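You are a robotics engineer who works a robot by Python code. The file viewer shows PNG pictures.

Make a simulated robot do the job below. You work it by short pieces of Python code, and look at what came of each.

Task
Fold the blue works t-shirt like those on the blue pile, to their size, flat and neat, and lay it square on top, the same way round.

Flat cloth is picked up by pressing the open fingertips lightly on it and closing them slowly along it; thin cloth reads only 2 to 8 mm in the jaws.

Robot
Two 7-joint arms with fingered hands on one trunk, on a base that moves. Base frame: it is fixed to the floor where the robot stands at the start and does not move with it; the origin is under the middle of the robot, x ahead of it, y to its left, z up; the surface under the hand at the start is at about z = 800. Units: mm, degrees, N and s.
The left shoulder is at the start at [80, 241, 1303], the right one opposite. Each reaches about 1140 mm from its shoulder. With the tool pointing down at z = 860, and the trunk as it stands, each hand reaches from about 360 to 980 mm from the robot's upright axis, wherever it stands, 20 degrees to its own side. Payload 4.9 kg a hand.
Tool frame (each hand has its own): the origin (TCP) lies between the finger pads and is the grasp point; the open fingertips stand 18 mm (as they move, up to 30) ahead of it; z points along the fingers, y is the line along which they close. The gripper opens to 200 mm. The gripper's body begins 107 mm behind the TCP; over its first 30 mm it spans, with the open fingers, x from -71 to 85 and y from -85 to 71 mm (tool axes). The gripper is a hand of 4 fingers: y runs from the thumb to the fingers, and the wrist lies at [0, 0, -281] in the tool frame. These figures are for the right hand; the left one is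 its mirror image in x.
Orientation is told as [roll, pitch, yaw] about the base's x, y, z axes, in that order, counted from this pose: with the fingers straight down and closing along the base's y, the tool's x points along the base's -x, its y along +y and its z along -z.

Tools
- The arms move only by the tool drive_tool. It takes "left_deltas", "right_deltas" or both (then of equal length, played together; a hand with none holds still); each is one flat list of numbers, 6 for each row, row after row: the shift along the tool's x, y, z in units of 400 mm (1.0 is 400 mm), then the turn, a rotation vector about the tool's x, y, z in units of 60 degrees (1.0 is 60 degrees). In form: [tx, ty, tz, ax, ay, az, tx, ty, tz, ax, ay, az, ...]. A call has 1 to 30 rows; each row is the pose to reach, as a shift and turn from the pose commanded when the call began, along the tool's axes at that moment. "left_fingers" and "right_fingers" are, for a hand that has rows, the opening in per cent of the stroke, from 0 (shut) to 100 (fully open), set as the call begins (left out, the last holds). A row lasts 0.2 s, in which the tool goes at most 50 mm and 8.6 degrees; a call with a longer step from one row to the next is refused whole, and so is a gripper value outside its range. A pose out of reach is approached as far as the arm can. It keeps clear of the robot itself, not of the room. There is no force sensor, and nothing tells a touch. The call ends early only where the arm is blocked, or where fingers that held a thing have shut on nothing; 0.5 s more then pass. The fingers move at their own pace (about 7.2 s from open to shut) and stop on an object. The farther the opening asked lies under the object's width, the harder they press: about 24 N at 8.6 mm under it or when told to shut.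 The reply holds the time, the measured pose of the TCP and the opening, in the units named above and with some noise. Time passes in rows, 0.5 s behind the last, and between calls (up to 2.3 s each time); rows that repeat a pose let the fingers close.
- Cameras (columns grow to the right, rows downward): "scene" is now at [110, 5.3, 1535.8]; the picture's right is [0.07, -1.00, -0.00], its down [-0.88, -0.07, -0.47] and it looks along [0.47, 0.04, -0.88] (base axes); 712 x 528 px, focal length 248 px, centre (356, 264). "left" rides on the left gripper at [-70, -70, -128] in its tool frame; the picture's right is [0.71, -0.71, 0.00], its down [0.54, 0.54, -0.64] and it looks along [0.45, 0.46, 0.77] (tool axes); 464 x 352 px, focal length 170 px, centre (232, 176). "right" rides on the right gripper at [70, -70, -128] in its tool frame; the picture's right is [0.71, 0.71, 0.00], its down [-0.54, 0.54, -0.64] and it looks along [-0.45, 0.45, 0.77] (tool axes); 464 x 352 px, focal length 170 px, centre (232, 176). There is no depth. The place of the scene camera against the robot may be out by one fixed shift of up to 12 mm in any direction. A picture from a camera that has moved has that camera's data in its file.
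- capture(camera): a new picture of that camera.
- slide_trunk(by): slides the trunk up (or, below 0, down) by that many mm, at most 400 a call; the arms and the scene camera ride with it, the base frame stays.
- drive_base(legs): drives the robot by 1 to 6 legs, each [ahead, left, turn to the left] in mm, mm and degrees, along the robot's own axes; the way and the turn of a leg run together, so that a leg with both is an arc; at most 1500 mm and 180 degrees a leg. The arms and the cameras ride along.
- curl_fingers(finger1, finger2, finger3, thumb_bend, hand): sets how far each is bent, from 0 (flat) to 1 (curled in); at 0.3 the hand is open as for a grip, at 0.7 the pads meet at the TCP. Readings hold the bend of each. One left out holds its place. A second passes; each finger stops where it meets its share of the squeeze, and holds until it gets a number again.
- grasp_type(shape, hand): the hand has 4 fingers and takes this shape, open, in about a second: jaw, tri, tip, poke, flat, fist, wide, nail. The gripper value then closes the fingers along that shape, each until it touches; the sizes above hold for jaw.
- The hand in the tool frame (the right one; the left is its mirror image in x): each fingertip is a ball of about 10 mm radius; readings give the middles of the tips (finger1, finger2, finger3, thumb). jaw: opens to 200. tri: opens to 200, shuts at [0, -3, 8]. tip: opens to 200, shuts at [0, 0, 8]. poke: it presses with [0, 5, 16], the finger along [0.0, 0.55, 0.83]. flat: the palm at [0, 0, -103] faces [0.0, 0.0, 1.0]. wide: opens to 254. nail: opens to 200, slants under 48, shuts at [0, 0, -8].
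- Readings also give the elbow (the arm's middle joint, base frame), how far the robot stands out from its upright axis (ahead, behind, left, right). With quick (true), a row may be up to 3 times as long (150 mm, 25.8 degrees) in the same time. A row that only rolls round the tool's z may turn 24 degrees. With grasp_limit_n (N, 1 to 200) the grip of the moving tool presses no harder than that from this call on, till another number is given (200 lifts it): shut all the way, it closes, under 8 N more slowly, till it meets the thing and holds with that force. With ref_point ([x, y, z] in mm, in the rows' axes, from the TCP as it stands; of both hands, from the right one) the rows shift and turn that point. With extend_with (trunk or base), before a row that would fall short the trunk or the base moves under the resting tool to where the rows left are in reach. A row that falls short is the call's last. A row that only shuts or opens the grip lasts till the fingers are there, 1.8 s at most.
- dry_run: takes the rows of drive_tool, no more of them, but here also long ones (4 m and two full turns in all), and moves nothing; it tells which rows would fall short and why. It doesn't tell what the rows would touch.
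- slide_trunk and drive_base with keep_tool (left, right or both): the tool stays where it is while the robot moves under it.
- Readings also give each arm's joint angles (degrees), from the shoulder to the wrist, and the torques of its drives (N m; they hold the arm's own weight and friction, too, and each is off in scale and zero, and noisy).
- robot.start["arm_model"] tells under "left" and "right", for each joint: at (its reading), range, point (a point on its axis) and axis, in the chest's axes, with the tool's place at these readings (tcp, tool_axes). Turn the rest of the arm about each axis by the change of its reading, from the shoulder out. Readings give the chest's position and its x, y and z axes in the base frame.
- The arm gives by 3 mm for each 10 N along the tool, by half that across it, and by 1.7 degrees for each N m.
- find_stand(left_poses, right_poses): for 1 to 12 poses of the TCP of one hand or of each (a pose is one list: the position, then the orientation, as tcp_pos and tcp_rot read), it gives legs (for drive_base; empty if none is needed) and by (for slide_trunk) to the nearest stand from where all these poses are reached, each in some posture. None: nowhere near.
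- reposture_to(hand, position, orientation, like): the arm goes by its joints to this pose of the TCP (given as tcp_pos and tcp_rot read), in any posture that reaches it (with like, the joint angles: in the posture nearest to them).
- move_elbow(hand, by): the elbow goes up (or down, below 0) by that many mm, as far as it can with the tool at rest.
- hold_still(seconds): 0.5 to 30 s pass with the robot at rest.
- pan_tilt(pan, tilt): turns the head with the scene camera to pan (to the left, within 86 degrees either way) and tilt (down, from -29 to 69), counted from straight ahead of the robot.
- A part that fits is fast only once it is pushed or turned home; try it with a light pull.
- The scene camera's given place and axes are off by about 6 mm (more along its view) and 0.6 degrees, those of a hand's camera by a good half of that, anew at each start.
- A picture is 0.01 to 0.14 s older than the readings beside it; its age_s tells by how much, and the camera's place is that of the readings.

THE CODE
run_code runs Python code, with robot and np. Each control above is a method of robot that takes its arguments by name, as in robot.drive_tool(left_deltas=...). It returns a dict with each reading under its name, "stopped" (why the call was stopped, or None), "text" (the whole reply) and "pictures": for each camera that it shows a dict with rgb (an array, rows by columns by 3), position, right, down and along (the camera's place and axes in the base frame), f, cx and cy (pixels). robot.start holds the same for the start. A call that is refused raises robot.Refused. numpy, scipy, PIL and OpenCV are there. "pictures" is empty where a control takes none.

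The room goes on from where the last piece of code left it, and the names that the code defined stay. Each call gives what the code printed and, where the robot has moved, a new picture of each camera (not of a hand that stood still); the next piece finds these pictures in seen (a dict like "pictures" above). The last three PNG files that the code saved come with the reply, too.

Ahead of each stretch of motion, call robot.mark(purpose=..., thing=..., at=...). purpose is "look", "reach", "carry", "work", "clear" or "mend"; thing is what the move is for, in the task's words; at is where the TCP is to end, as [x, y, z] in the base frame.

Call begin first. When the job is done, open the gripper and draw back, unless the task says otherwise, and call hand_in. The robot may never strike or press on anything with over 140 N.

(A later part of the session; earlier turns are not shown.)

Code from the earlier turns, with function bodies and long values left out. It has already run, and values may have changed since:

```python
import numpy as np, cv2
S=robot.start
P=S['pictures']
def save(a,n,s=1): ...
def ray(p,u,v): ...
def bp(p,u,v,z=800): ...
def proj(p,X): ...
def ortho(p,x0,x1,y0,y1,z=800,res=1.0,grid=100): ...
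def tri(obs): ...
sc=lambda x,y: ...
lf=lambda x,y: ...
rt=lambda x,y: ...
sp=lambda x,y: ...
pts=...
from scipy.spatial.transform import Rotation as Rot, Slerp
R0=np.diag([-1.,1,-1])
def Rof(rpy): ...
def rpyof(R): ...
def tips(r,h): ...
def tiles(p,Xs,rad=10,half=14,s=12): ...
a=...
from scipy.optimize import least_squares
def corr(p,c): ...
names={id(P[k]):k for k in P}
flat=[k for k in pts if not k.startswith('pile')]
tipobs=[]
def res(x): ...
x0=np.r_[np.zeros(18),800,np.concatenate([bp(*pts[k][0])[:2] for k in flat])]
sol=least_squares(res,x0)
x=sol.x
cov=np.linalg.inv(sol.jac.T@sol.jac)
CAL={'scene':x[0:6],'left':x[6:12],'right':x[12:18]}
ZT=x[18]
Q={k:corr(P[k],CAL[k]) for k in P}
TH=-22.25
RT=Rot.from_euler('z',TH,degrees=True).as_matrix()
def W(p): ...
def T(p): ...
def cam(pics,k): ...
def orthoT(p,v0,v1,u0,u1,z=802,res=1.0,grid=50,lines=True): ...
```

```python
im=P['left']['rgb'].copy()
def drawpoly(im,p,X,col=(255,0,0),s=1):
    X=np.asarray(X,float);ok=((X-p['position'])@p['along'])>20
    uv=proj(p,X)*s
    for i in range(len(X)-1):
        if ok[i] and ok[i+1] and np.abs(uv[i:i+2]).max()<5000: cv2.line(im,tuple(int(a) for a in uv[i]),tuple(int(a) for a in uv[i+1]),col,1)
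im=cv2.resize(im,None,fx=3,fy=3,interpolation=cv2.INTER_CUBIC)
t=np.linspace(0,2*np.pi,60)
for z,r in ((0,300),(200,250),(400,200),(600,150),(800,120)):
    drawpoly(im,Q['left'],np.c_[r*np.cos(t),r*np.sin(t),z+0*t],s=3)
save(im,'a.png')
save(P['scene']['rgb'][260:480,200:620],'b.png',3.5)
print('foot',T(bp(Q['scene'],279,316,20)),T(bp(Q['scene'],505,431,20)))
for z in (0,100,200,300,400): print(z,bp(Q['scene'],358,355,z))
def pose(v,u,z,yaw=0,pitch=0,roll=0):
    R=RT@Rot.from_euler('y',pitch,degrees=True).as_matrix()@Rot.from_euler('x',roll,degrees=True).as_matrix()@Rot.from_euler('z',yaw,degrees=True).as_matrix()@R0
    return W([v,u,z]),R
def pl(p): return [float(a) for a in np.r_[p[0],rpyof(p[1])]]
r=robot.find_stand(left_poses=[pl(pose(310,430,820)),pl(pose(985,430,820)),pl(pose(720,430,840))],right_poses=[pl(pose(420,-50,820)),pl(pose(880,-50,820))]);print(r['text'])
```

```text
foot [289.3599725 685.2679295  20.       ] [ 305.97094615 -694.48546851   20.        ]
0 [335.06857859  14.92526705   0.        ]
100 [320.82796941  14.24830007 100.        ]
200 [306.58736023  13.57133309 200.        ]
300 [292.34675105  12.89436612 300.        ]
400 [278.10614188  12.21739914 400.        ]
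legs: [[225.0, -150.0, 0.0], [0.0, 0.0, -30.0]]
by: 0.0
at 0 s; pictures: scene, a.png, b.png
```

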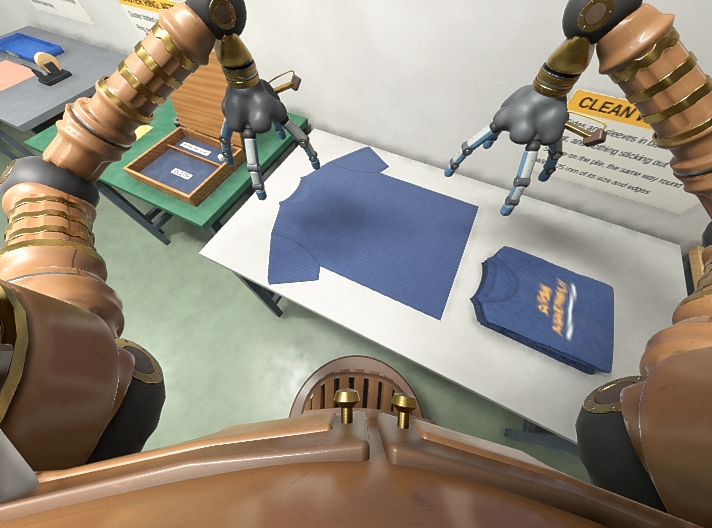

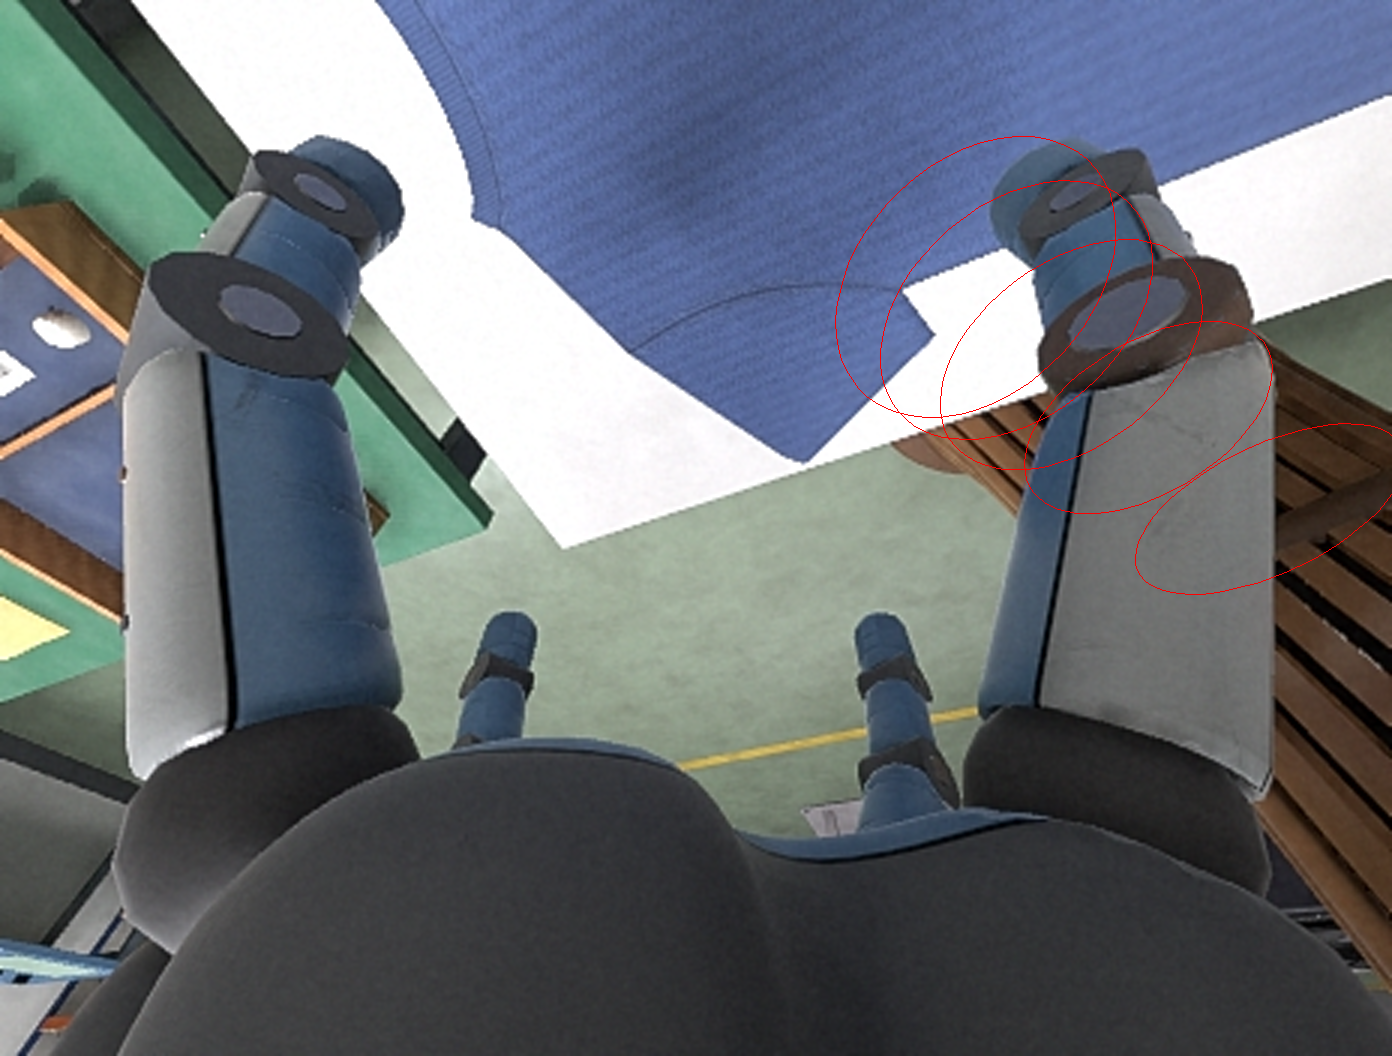

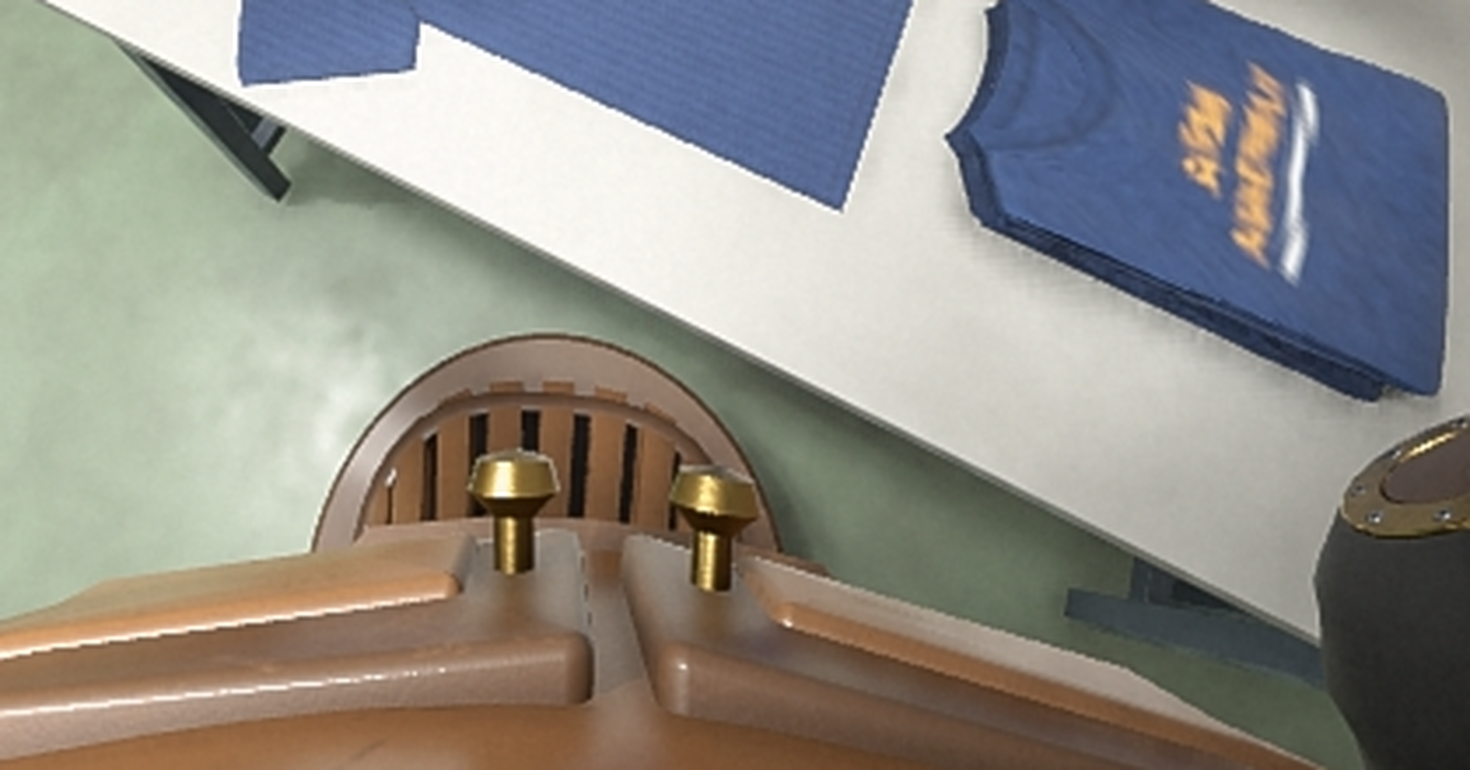

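```python
# barrel radius from silhouette in left camera
p=Q['left']
for xy in [(945,455),(1020,512),(1262,800),(1390,945),(1270,345),(1392,440)]:
    d=ray(p,xy[0]/3,xy[1]/3);o=p['position'];t=-(o[:2]@d[:2])/(d[:2]@d[:2]);X=o+t*d;print(xy,np.hypot(*X[:2]).round(),X[2].round())
AM=S['arm_model']
def fk(h,q):
    m=AM[h];R=np.eye(3);t=np.zeros(3);pts_=[];ax=[]
    for i in range(7):
        a=np.array(m['axis'][i]);a=a/np.linalg.norm(a);p0=np.array(m['point'][i])
        pts_.append(R@p0+t);ax.append(R@a)
        th=np.radians(q[i]-m['at'][i]);K=np.array([[0,-a[2],a[1]],[a[2],0,-a[0]],[-a[1],a[0],0]])
        Ri=np.eye(3)+np.sin(th)*K+(1-np.cos(th))*K@K
        t=R@(p0-Ri@p0)+t;R=R@Ri
    return R@np.array(m['tcp'])+t,R@np.array(m['tool_axes']).T,np.array(pts_),np.array(ax)
def ik(h,p,R,q0,it=60):
    rg=np.array(AM[h]['range']);q=np.array(q0,float)
    for k in range(it):
        pp,RR,P_,A=fk(h,q)
        e=np.r_[(p-pp)/300,Rot.from_matrix(R@RR.T).as_rotvec()]
        if np.linalg.norm(e)<1e-3:break
        J=np.vstack([np.cross(A,pp-P_).T/300,A.T]);w=np.ones(7)
        for _ in range(3):
            Jw=J*w;dq=np.degrees(w*(Jw.T@np.linalg.solve(Jw@Jw.T+2e-3*np.eye(6),e)))
            bad=((q<=rg[:,0]+1.01)&(dq<0))|((q>=rg[:,1]-1.01)&(dq>0))
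            if not bad.any():break
            w[bad]=0
        dq*=min(1,15/max(1e-9,np.abs(dq).max()));q=np.clip(q+dq,rg[:,0]+1,rg[:,1]-1)
    return q,np.linalg.norm(e[:3])*300,np.degrees(np.linalg.norm(e[3:]))
def tochest(ps,stand):
    v,u,hd,dz=stand;Rb=Rot.from_euler('z',TH+hd,degrees=True).as_matrix();c=W([v,u,1303+dz])+Rb@[6,0,0]
    return Rb.T@(ps[0]-c),Rb.T@ps[1]
def test(h,pss,stand,q0=None):
    q=q0 if q0 is not None else S[h+'_joint angles']
    for ps in pss:
        p_,R_=tochest(ps,stand);q,ep,er=ik(h,p_,R_,q);print(h[0],T(ps[0]).round(),q.round(),round(ep,1),round(er,1),'elbow',fk(h,q)[2][3].round())
    return q
for st in [(40,190,0,0),(40,190,0,-120)]:
    print(st)
    test('left',[pose(310,430,820),pose(500,430,1020),pose(720,430,840),pose(950,430,820),pose(980,430,820,pitch=-20),pose(980,430,820,pitch=-30)],st)
    test('right',[pose(420,-50,820),pose(600,-50,830),pose(880,-50,820)],st)
print(pose(980,430,820,pitch=-30)[1][:,2]@RT)
```

```text
(945, 455) 222.0 428.0
(1020, 512) 181.0 623.0
(1262, 800) 169.0 1046.0
(1390, 945) 163.0 1149.0
(1270, 345) 145.0 643.0
(1392, 440) 116.0 810.0
(40, 190, 0, 0)
l [310. 430. 820.] [  79.   68. -130.  146.   51.  -90.  165.] 36.2 5.1 elbow [ 183.  631. -193.]
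l [ 500.  430. 1020.] [  64.   77.  -85.  139.   86. -103.  164.] 0.0 0.0 elbow [303. 616. -92.]
l [720. 430. 840.] [ 49.  69. -94.  98.  69. -89. 140.] 0.0 0.0 elbow [ 378.  530. -160.]
l [950. 430. 820.] [ 14.  74. -84.  28.  77. -79. 105.] 0.2 0.0 elbow [ 503.  305. -116.]
l [980. 430. 820.] [ 29.  71. -90.  57.  63. -64. 123.] 0.0 0.0 elbow [ 467.  407. -141.]
l [980. 430. 820.] [ 35.  70. -93.  68.  52. -57. 134.] 0.0 0.0 elbow [ 443.  445. -155.]
r [420. -50. 820.] [  82.   55. -116.  142.   49. -103.  -27.] 0.0 0.0 elbow [ 160. -589. -269.]
r [600. -50. 830.] [  62.   55.  -94.  118.   57. -102.  -37.] 0.1 0.0 elbow [ 280. -544. -259.]
r [880. -50. 820.] [ 29.  66. -77.  60.  63. -88. -61.] 0.1 0.0 elbow [ 455. -405. -172.]
(40, 190, 0, -120)
l [310. 430. 820.] [  62.   99. -116.  146.   86.  -70.  171.] 68.2 12.1 elbow [318. 615.  50.]
l [ 500.  430. 1020.] [ 68. 115. -83. 136. 113. -77. 157.] 0.0 0.0 elbow [261. 599. 197.]
l [720. 430. 840.] [  46.  100. -108.  103.   97.  -71.  144.] 0.0 0.0 elbow [409. 532.  67.]
l [950. 430. 820.] [  19.   89. -106.   41.  102.  -79.  111.] 0.0 0.0 elbow [510. 349. -13.]
l [980. 430. 820.] [  29.   93. -110.   65.   89.  -57.  129.] 0.0 0.0 elbow [484. 425.  12.]
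l [980. 430. 820.] [  33.   95. -114.   76.   76.  -47.  143.] 0.0 0.0 elbow [469. 453.  26.]
r [420. -50. 820.] [  72.   60.  -95.  146.   71. -113.  -18.] 11.5 2.0 elbow [ 232. -595. -226.]
r [600. -50. 830.] [  58.   64.  -84.  123.   71. -108.  -30.] 0.0 0.0 elbow [ 322. -563. -190.]
r [880. -50. 820.] [ 31.  74. -76.  67.  70. -96. -57.] 0.0 0.0 elbow [ 466. -429. -111.]
[ 5.00000000e-01  1.69480925e-17 -8.66025404e-01]
at 0 s; pictures: none, as the robot has not moved
```

```python
for st in [(25,170,0,60),(25,170,0,120)]:
    print(st)
    test('left',[pose(400,435,900,yaw=-90),pose(310,435,820,yaw=-90),pose(500,435,1000,yaw=-90,pitch=15),pose(700,435,840,yaw=-90,pitch=45),pose(950,435,820,yaw=-90)],st)
    test('right',[pose(430,-55,820,yaw=90),pose(570,-55,830,yaw=90,pitch=45),pose(865,-55,820,yaw=90)],st)
```

```text
(25, 170, 0, 60)
l [400. 435. 900.] [  82.   64. -115.  144.   55.  -97.   65.] 0.0 0.0 elbow [ 166.  626. -213.]
l [310. 435. 820.] [  92.   64. -138.  146.   37.  -89.   66.] 0.0 0.0 elbow [  86.  630. -224.]
l [ 500.  435. 1000.] [  63.   66.  -89.  124.   84. -112.   62.] 0.1 0.0 elbow [ 295.  586. -183.]
l [700. 435. 840.] [  15.   67.  -89.   25.   89. -114.   12.] 0.0 0.0 elbow [ 483.  305. -173.]
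l [950. 435. 820.] [ 13.  72. -90.  22.  83. -72.  10.] 18.2 0.9 elbow [ 498.  295. -137.]
r [430. -55. 820.] [  73.   61. -122.  133.   48.  -90. -112.] 0.0 0.0 elbow [ 217. -597. -233.]
r [570. -55. 830.] [  38.   62.  -98.   72.   94. -110. -139.] 0.0 0.0 elbow [ 410. -449. -213.]
r [865. -55. 820.] [  26.   68.  -90.   54.   72.  -78. -150.] 0.0 0.0 elbow [ 466. -388. -162.]
(25, 170, 0, 120)
l [400. 435. 900.] [  82.   63. -123.  139.   48.  -91.   64.] 0.0 0.0 elbow [ 160.  623. -220.]
l [310. 435. 820.] [  91.   63. -144.  139.   32.  -82.   66.] 0.0 0.0 elbow [  92.  624. -233.]
l [ 500.  435. 1000.] [  65.   65.  -96.  122.   78. -106.   59.] 0.0 0.0 elbow [ 284.  587. -194.]
l [700. 435. 840.] [   3.   64.  -90.    3.   88. -108.    0.] 13.8 1.4 elbow [ 479.  223. -192.]
l [950. 435. 820.] [  3.  68. -89.   3.  87. -67.   0.] 36.9 1.6 elbow [ 491.  223. -165.]
r [430. -55. 820.] [  73.   60. -127.  127.   44.  -84. -113.] 0.0 0.0 elbow [ 214. -589. -246.]
r [570. -55. 830.] [  35.   59. -100.   64.   92. -106. -144.] 0.1 0.0 elbow [ 412. -424. -232.]
r [865. -55. 820.] [  23.   66.  -92.   45.   74.  -72. -154.] 0.0 0.0 elbow [ 467. -359. -183.]
at 0 s; pictures: none, as the robot has not moved
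```

```python
last=S
def show(r):
    global last; last=r
    print('t',r['clock'],'stopped',r['stopped'],'base',T(list(r['robot x, y, heading'][:2])+[0])[:2].round(0),round(r['robot x, y, heading'][2]-TH,1),'chest z',r['chest position'][2])
    for h in ('left','right'):
        print(' ',h,T(r[h+'_tcp_pos']).round(1),Rot.from_matrix(RT.T@Rof(r[h+'_tcp_rot'])@R0.T).as_euler('xyz',degrees=True).round(1),'w',r[h+'_grip_width'],'q',np.round(r[h+'_joint angles']).astype(int).tolist())
    return r
def leg_to(v,u,hd):
    x,y,h0=last['robot x, y, heading'];d=W([v,u,0])[:2]-[x,y];th=np.radians(TH+hd-h0);c,s=np.cos(np.radians(h0)),np.sin(np.radians(h0))
    d=np.array([[c,s],[-s,c]])@d
    if abs(th)>1e-3: d=np.linalg.solve(np.array([[np.sin(th),-(1-np.cos(th))],[1-np.cos(th),np.sin(th)]])/th,d)
    return [float(d[0]),float(d[1]),float(np.degrees(th))]
def mark(purpose,thing,p): robot.mark(purpose=purpose,thing=thing,at=[float(a) for a in W(p)])
mark('reach','near sleeve and hem corner of the blue t-shirt',[310,435,820])
L=leg_to(25,170,0);print(L)
show(robot.drive_base(legs=[L]))
show(robot.slide_trunk(by=70))
for h in ('left','right'):
    r=show(robot.grasp_type(shape='tip',hand=h));print(r[h+'_fingertips'],r[h+'_bend'])
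print(r['text'])
```

```text
[57.13862444781312, 163.20597258571715, -21.95]
t 2.1 stopped None base [ 24. 171.] 0.2 chest z 1303.1
  left [ 650.8  427.5 1110.7] [0.  0.1 0. ] w 199.9 q [50, 77, -68, 112, 86, -115, 149]
  right [ 629.7 -120.2 1127.1] [0.1 0.2 0.1] w 199.9 q [55, 79, -67, 115, 89, -115, -33]
t 3.5 stopped None base [ 24. 171.] 0.2 chest z 1371.5
  left [ 651.1  426.9 1180.2] [0.  0.  0.1] w 199.9 q [50, 77, -68, 112, 86, -115, 149]
  right [ 629.8 -120.3 1196.3] [0.1 0.2 0.1] w 199.9 q [55, 79, -67, 115, 90, -115, -33]
t 4.4 stopped None base [ 24. 171.] 0.2 chest z 1371.5
  left [ 651.   426.9 1180.7] [0.  0.  0.1] w 199.9 q [50, 77, -67, 112, 86, -115, 149]
  right [ 629.7 -120.3 1196.7] [0.1 0.2 0.1] w 199.9 q [55, 79, -67, 115, 90, -115, -33]
[[-140.8, 0.2, -9.3], [1.3, 110.6, 8.1], [140.7, 0.1, -8.7], [-0.2, -110.2, 7.7]] [0.0, 0.3, 0.0, 0.3]
t 5.3 stopped None base [ 24. 171.] 0.2 chest z 1371.5
  left [ 650.9  426.9 1180.8] [0.  0.  0.1] w 199.7 q [50, 77, -67, 112, 86, -115, 149]
  right [ 629.7 -120.3 1196.8] [0.1 0.2 0.1] w 199.9 q [55, 79, -67, 115, 90, -115, -33]
[[142.6, 0.5, -10.2], [0.4, 109.7, 7.5], [-141.6, 0.1, -10.5], [0.0, -109.5, 7.5]] [0.0, 0.3, 0.0, 0.3]
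clock: 5.3
left_tcp_pos: [764.1, 148.6, 1180.8]
left_tcp_rot: [0.0, 0.0, -22.2]
left_grip_width: 199.7
left_shape: tip
left_bend: [0.0, 0.3, 0.0, 0.3]
left_fingertips: [[-146.3, -0.1, -13.2], [1.3, 110.6, 8.1], [146.5, -0.6, -12.9], [-0.2, -110.2, 7.7]]
left_joint angles: [50.4, 77.4, -67.4, 112.5, 86.0, -115.3, 148.7]
left_joint torques: [-0.99, 29.94, 15.94, 5.14, -0.08, -0.22, -0.39]
left_elbow: [658.0, 514.0, 1290.0]
right_tcp_pos: [537.2, -349.8, 1196.8]
right_tcp_rot: [0.1, 0.2, -22.2]
right_grip_width: 199.9
right_shape: tip
right_bend: [0.0, 0.3, 0.0, 0.3]
right_fingertips: [[142.6, 0.5, -10.2], [0.4, 109.7, 7.5], [-141.6, 0.1, -10.5], [0.0, -109.5, 7.5]]
right_joint angles: [55.3, 79.2, -66.9, 115.1, 89.6, -115.2, -32.6]
right_joint torques: [0.8, 26.94, 15.4, -0.66, -0.03, 0.1, -0.05]
right_elbow: [203.0, -529.0, 1304.0]
trunk travel left (down, up): [-391.0, 449.0]
robot x, y, heading: [87.3, 149.0, -22.0]
stands out: [790.0, 300.0, 650.0, 670.0]
chest position: [93.1, 144.9, 1371.5]
chest axes: [[0.9257, -0.3783, -0.0046], [0.3783, 0.9257, 0.0002], [0.0042, -0.0019, 1.0]]
head pan, tilt: [4.3, 61.7]
at 5 s; pictures: scene, right, left
```

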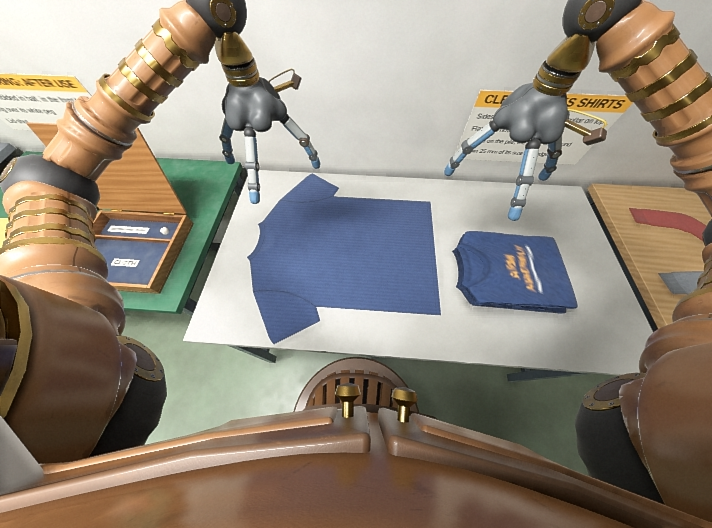

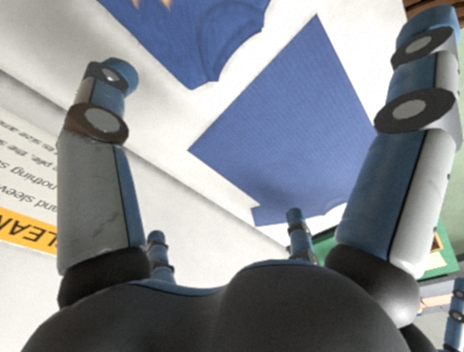

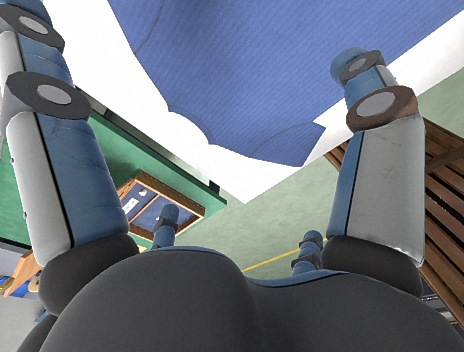

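```python
P2=seen
save(P2['scene']['rgb'][210:330,440:600],'a.png',9)
save(P2['right']['rgb'][0:110,80:300],'b.png',6)
save(np.vstack([orthoT(cam(P2,'scene'),200,1100,-800,800,res=1.1)]),'c.png')
```

```text
at 5 s; pictures: a.png, b.png, c.png
```

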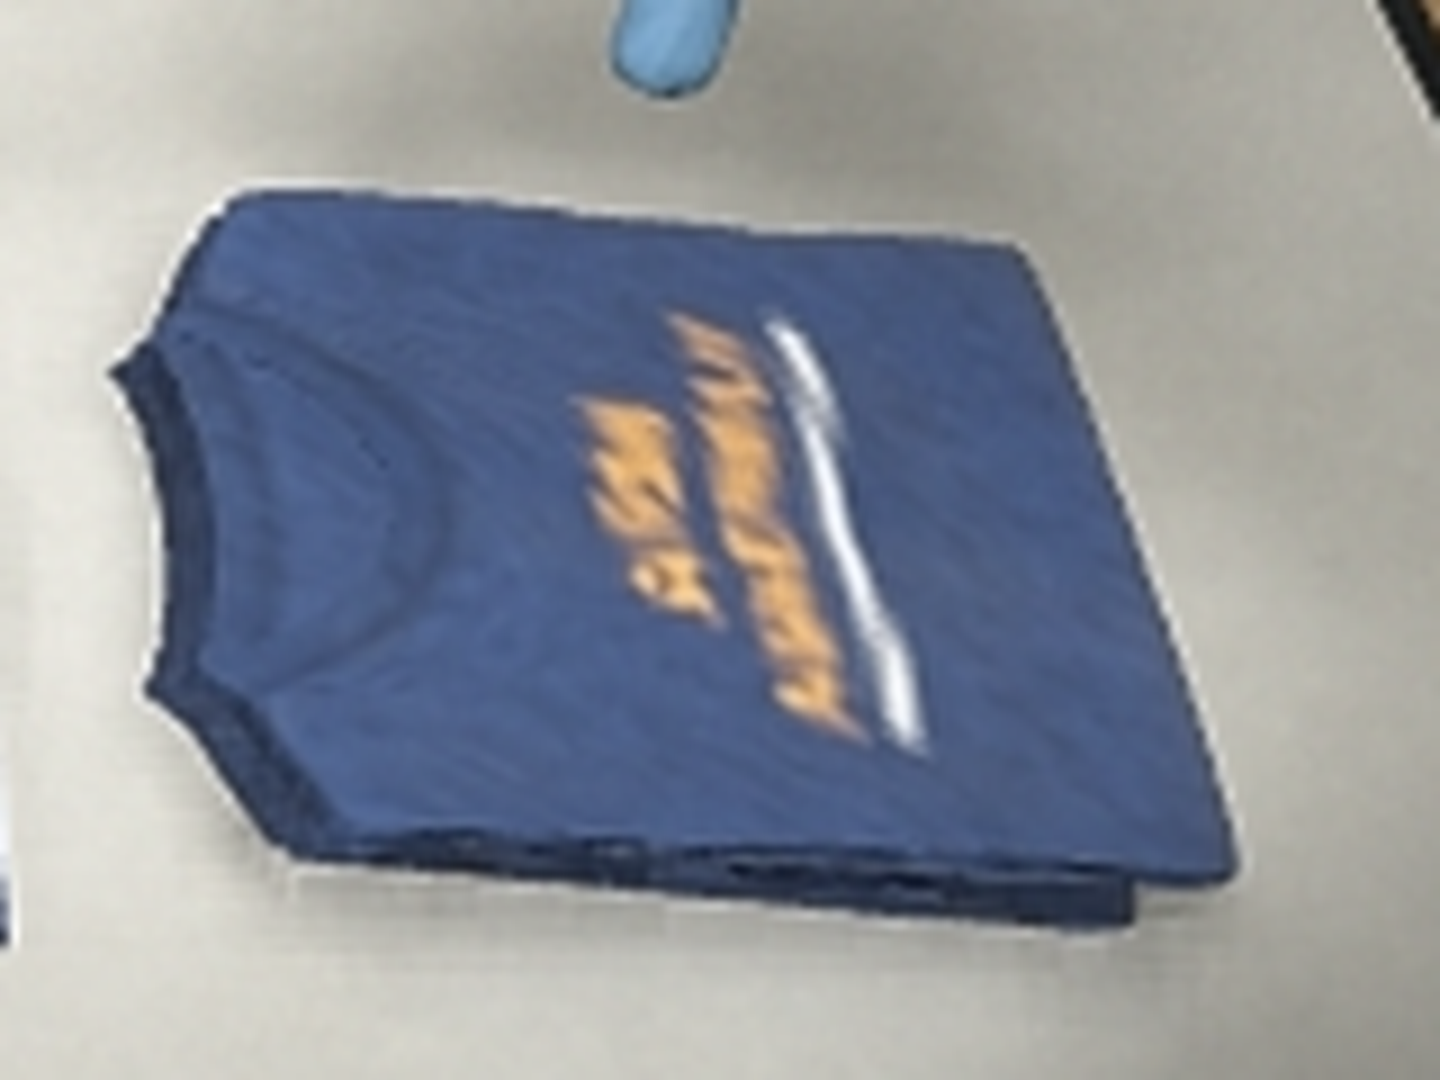

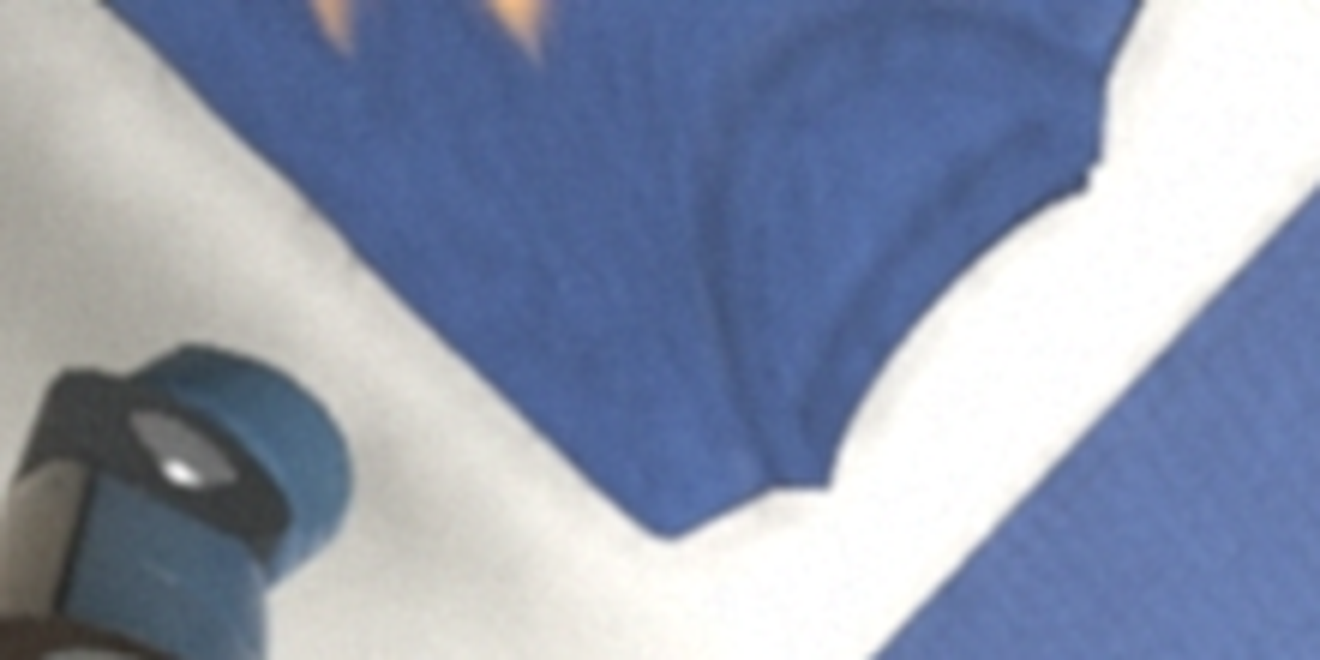

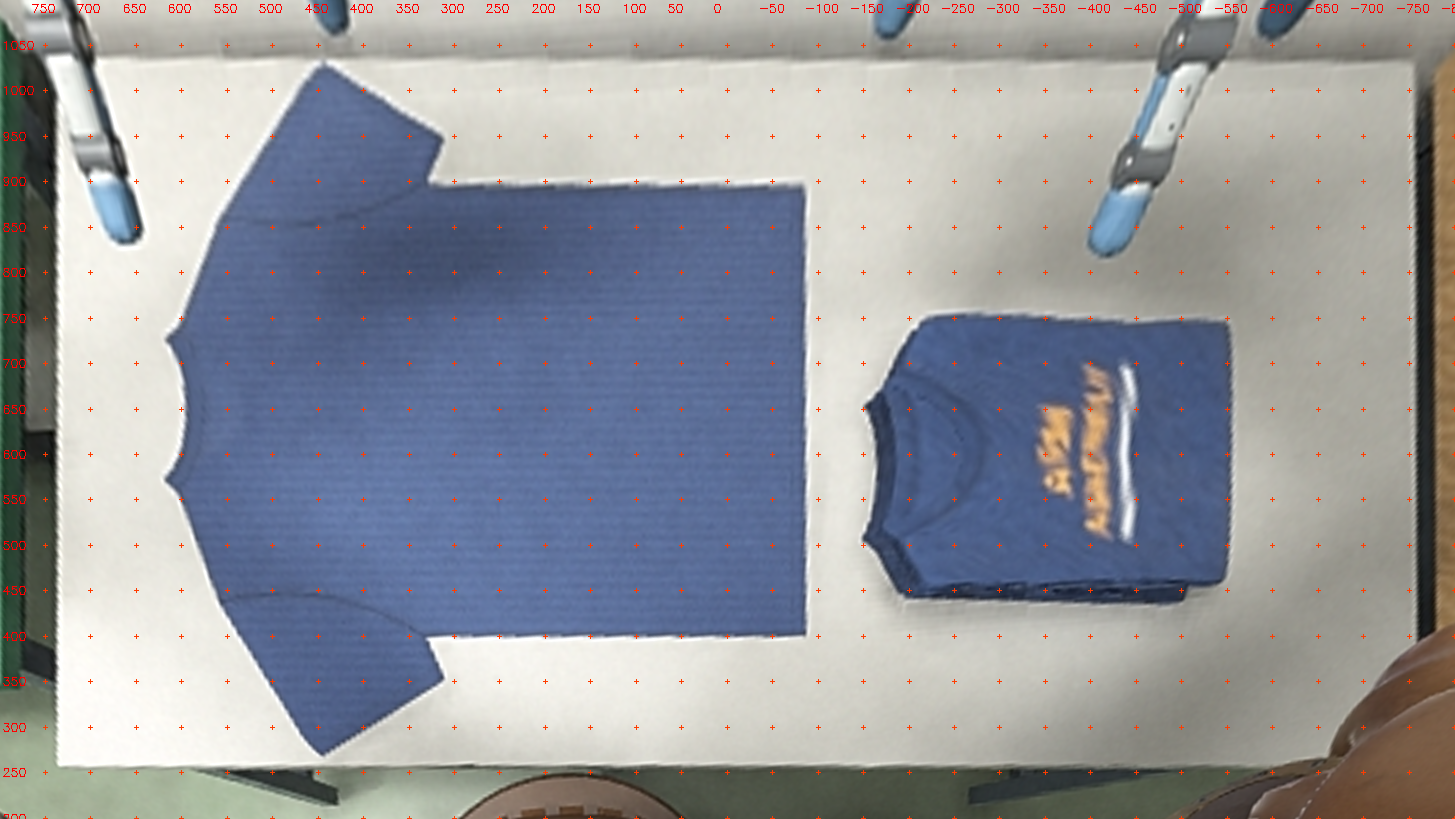

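```python
s1=lambda x,y:(Q['scene'],440+x/7,230+y/7)
s2=lambda x,y:(cam(P2,'scene'),440+x/9,210+y/9)
r2=lambda x,y:(cam(P2,'right'),80+x/6,y/6)
r1=lambda x,y:(Q['right'],120+x/5,y/5)
for k,o in {'ASH tip':[s1(697,372),s2(572,398),r2(537,66)],'2nd tip':[s1(822,335),s2(668,313),r2(347,60)],'far sh':[s1(452,113),s2(238,195),r2(670,542),r1(298,108)],'top collar far':[s1(335,195),s2(148,338),r2(830,490)],'top collar near':[s1(250,470),s2(197,668),r2(1088,188)],'low collar far':[s1(290,232),s2(107,370),r1(494,152)],'low collar near':[s1(210,482),s2(142,688)],'far right':[s1(1212,400),s2(1022,247)],'near right':[s1(1195,1000),s2(1238,880)],'near sh':[s1(325,650),s2(345,835)],'white':[s1(908,778),s2(918,750)]}.items():
    X,r=tri(o);print(k,T(X).round(1),r,T(bp(*o[1],845)).round())
def wallview(p,v,u0,u1,z0,z1,res=0.8):
    Z,U=np.meshgrid(np.arange(z1,z0,-res),np.arange(u1,u0,-res),indexing='ij')
    Xw=W(np.stack([np.full_like(Z,v),U,Z],-1));uv=proj(p,Xw).astype(np.float32)-.5
    uv[((Xw-p['position'])@p['along'])<1]=-100
    return cv2.remap(np.ascontiguousarray(p['rgb']),uv[...,0],uv[...,1],cv2.INTER_CUBIC)
save(np.vstack([wallview(p,1050,-900,-100,780,1200) for p in (Q['scene'],cam(P2,'scene'),cam(P2,'right'))]),'a.png')
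```

```text
ASH tip [ 618.7 -305.8  857.7] [array([-0.4, -0.4]), array([0. , 0.1]), array([-0.4, -0.7])] [ 627. -314.  845.]
2nd tip [ 660.9 -351.2  858. ] [array([-0.5, -0.5]), array([-0.1,  0.2]), array([-0.7, -1.1])] [ 671. -361.  845.]
far sh [ 705.7 -187.4  858.7] [array([-0.1, -0.4]), array([-0.4,  0.2]), array([0.1, 0.6]), array([-0.5, -2.7])] [ 717. -196.  845.]
top collar far [ 646.6 -152.5  843.1] [array([-0.5,  0.3]), array([ 0.4, -0.4]), array([-0. ,  0.1])] [ 644. -150.  845.]
top collar near [ 505.7 -153.8  832.1] [array([-0. , -0.7]), array([-0.9, -0.2]), array([-0.1, -2.6])] [ 499. -151.  845.]
low collar far [ 652.8 -150.1  801.4] [array([-0.1, -0.6]), array([0.2, 0.5]), array([-0.2, -0.2])] [ 627. -132.  845.]
low collar near [ 514.6 -152.1  788.7] [array([ 0.1, -0.1]), array([-0.1,  0.1])] [ 489. -130.  845.]
far right [ 723.1 -523.9  832.4] [array([ 0., -0.]), array([-0.,  0.])] [ 714. -513.  845.]
near right [ 444.1 -509.   844.3] [array([-0.5,  0.1]), array([ 0.3, -0.2])] [ 443. -507.  845.]
near sh [ 442.2 -202.6  828.7] [array([ 0.4, -0.3]), array([-0.2,  0.3])] [ 437. -196.  845.]
white [ 491.1 -418.9  830.9] [array([ 0.1, -0. ]), array([-0.1,  0.1])] [ 485. -408.  845.]
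at 5 s; pictures: a.png
```

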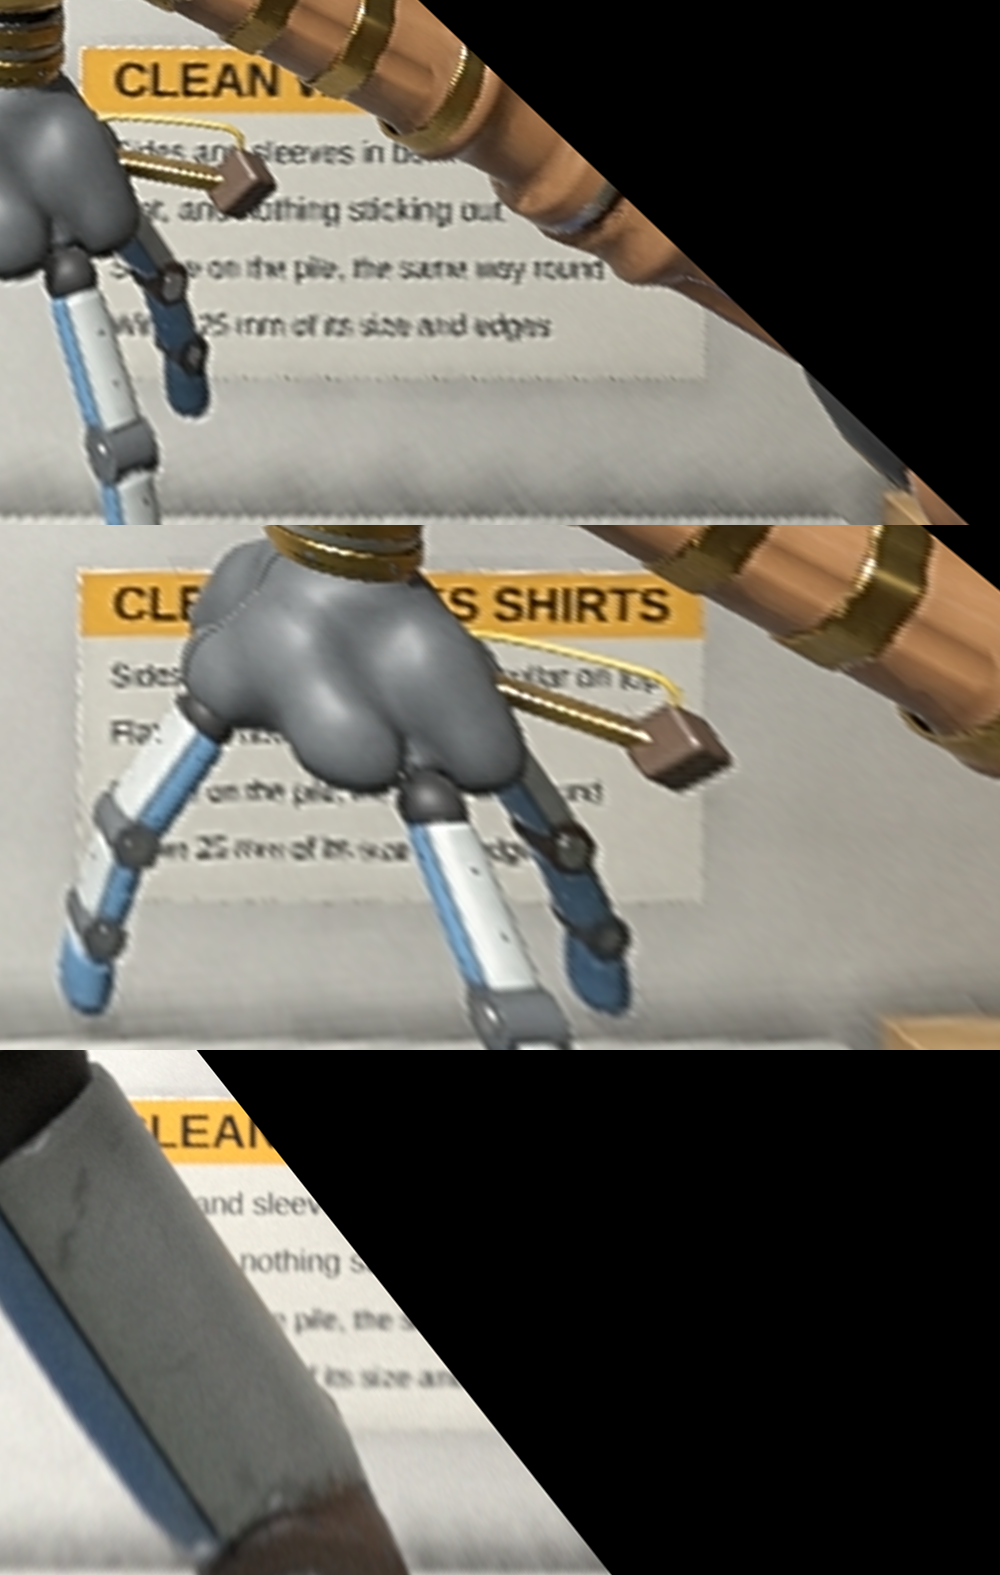

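```python
CMD={}
def sync(hs=('left','right')):
    for h in hs: CMD[h]=(np.array(last[h+'_tcp_pos']),Rof(last[h+'_tcp_rot']))
def rows_of(h,pss):
    p0,Ra=CMD[h];out=[]
    for p,R in pss: out+=list(Ra.T@(p-p0)/400)+list(np.degrees(Rot.from_matrix(Ra.T@R).as_rotvec())/60)
    return [float(a) for a in out]
def steps(h,pss):
    a=[CMD[h]]+list(pss)
    return round(max(np.linalg.norm(b[0]-c[0]) for b,c in zip(a,a[1:])),1),round(max(np.degrees(Rot.from_matrix(b[1].T@c[1]).magnitude()) for b,c in zip(a,a[1:])),1)
def go(L=None,Rr=None,lf=None,rf=None,dry=False,quiet=False,**kw):
    a={}
    if L is not None:a['left_deltas']=rows_of('left',L)
    if Rr is not None:a['right_deltas']=rows_of('right',Rr)
    if dry:
        print([steps(h,x) for h,x in (('left',L),('right',Rr)) if x is not None]);print(robot.dry_run(**a)['text'][:1200]);return
    if lf is not None:a['left_fingers']=lf/2
    if rf is not None:a['right_fingers']=rf/2
    r=robot.drive_tool(**a,**kw)
    if L is not None:CMD['left']=L[-1]
    if Rr is not None:CMD['right']=Rr[-1]
    show(r)
    for h in ('left','right'):
        print('  ',h,'err',T(np.array(r[h+'_tcp_pos'])-CMD[h][0]).round(1),'tips',r[h+'_fingertips'][1],r[h+'_fingertips'][3],'tau',r[h+'_joint torques'])
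    if r['stopped']: print(r['text'][:600])
    return r
def ease(n,k=0.25):
    t=(np.arange(n)+.5)/n;w=np.minimum(1,np.minimum(t,1-t)/k+0.1);return np.cumsum(w)/w.sum()
def bez(a,b,n,mid=(),k=0.25):
    cp=np.array([a[0]]+[W(m) for m in mid]+[b[0]]);sl=Slerp([0,1],Rot.from_matrix([a[1],b[1]]))
    tt=np.linspace(0,1,200);pts_=[]
    for t in tt:
        c=cp
        while len(c)>1:c=c[:-1]*(1-t)+c[1:]*t
        pts_.append(c[0])
    pts_=np.array(pts_);s=np.r_[0,np.cumsum(np.linalg.norm(np.diff(pts_,axis=0),axis=1)+1e-9)];s/=s[-1]
    return [(np.array([np.interp(e,s,pts_[:,j]) for j in range(3)]),sl(min(e,1)).as_matrix()) for e in ease(n,k)]
sync()
L=bez(CMD['left'],pose(313,438,848,yaw=-90),26,[(330,450,1000)])
Rr=bez(CMD['right'],pose(430,-42,862,yaw=-98),26,[(430,-45,1000)])
go(L,Rr,dry=True)
```

```text
[(np.float64(23.6), np.float64(4.3)), (np.float64(19.6), np.float64(4.7))]
left hand would fall short: row 15, 16, 17, 18, 19, 20, 21, 22, 23, 24, 25, 26 (row 15: joint 4 at its end (1 is at the shoulder); short by 13.0 mm and 2.0 degrees; the last pose is in reach with the trunk moved by 50.0 mm; with extend_with the robot looks for a place from which the rows are in reach)
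left fingertips at the last pose, as now bent (base frame): [[399.0, 153.0, 862.0], [556.0, 246.0, 841.0], [509.0, 423.0, 862.0], [352.0, 329.0, 841.0]]
right fingertips at the last pose, as now bent (base frame): [[452.0, -79.0, 873.0], [475.0, -256.0, 855.0], [309.0, -324.0, 873.0], [286.0, -146.0, 855.0]]
at 5 s; pictures: scene
```

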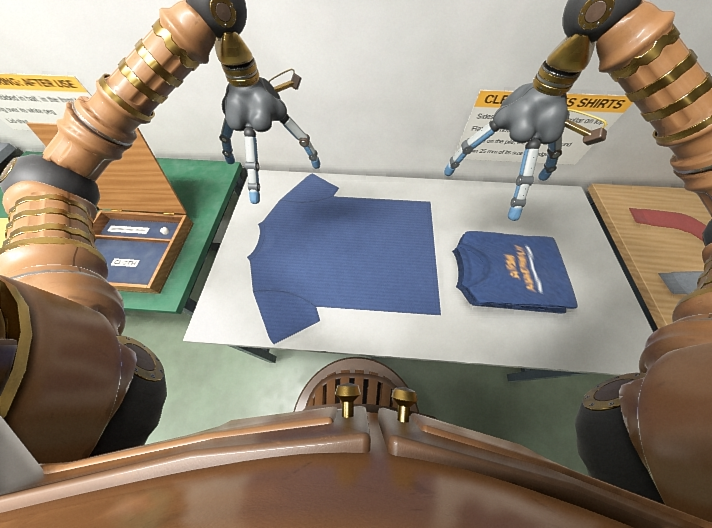

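```python
show(robot.slide_trunk(by=45));sync()
L=bez(CMD['left'],pose(313,438,846,yaw=-90),28,[(400,440,920)])
Rr=bez(CMD['right'],pose(428,-42,862,yaw=-98),28,[(430,-45,1000)])
a=robot.dry_run(left_deltas=rows_of('left',L),right_deltas=rows_of('right',Rr))['text'];print(a)
if 'short' not in a:
    r=go(L,Rr,lf=46,rf=38)
```

```text
t 6.4 stopped None base [ 24. 171.] 0.2 chest z 1418.1
  left [ 650.9  427.  1224.8] [0.1 0.1 0. ] w 199.7 q [50, 77, -68, 113, 86, -115, 149]
  right [ 630.1 -120.6 1241.4] [0.1 0.2 0.1] w 199.7 q [55, 79, -67, 115, 89, -115, -33]
every row is in reach
left fingertips at the last pose, as now bent (base frame): [[399.0, 152.0, 860.0], [556.0, 245.0, 839.0], [510.0, 422.0, 860.0], [353.0, 328.0, 839.0]]
right fingertips at the last pose, as now bent (base frame): [[452.0, -74.0, 877.0], [473.0, -255.0, 856.0], [305.0, -326.0, 876.0], [284.0, -145.0, 855.0]]
t 13.0 stopped None base [ 24. 171.] 0.2 chest z 1419.0
  left [312.2 437.8 847.4] [  0.1   0.1 -89.6] w 46.2 q [78, 74, -143, 143, 36, -76, 80]
  right [426.9 -42.  863.7] [ -0.1  -0.1 -98. ] w 38.0 q [73, 58, -122, 133, 46, -91, 76]
   left err [-0.8 -0.2  1.4] tips [-0.2, 32.5, 7.7] [0.1, -33.4, 8.2] tau [0.07, 19.98, 9.33, 13.45, -0.05, -0.24, -0.33]
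   right err [-1.1  0.   1.7] tips [0.1, 27.6, 7.8] [-0.6, -29.1, 8.1] tau [1.02, 15.94, 10.87, 7.89, 0.15, 0.21, -0.17]
at 13 s; pictures: scene, right, left
```

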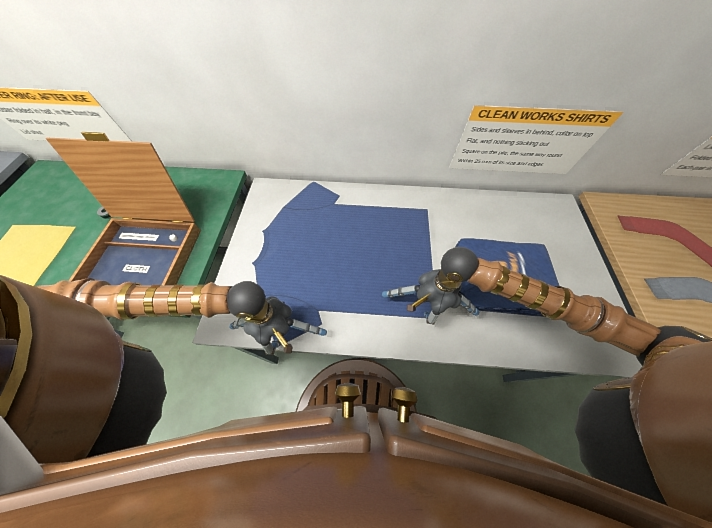

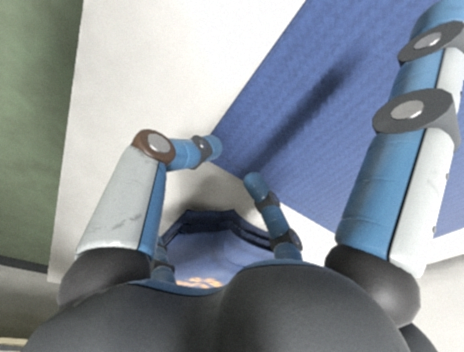

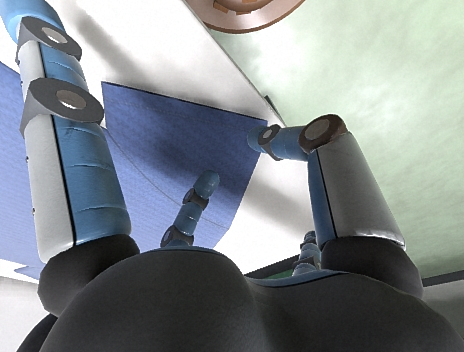

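```python
P3=seen
save(P3['left']['rgb'][50:290,80:360],'a.png',5)
save(P3['right']['rgb'][80:300,120:340],'b.png',5)
a=orthoT(cam(P3,'left'),230,480,280,530,res=0.4,z=803);b=orthoT(cam(P3,'right'),330,580,-200,50,res=0.4,z=803)
save(np.hstack([a,b]),'c.png')
```

```text
at 13 s; pictures: a.png, b.png, c.png
```

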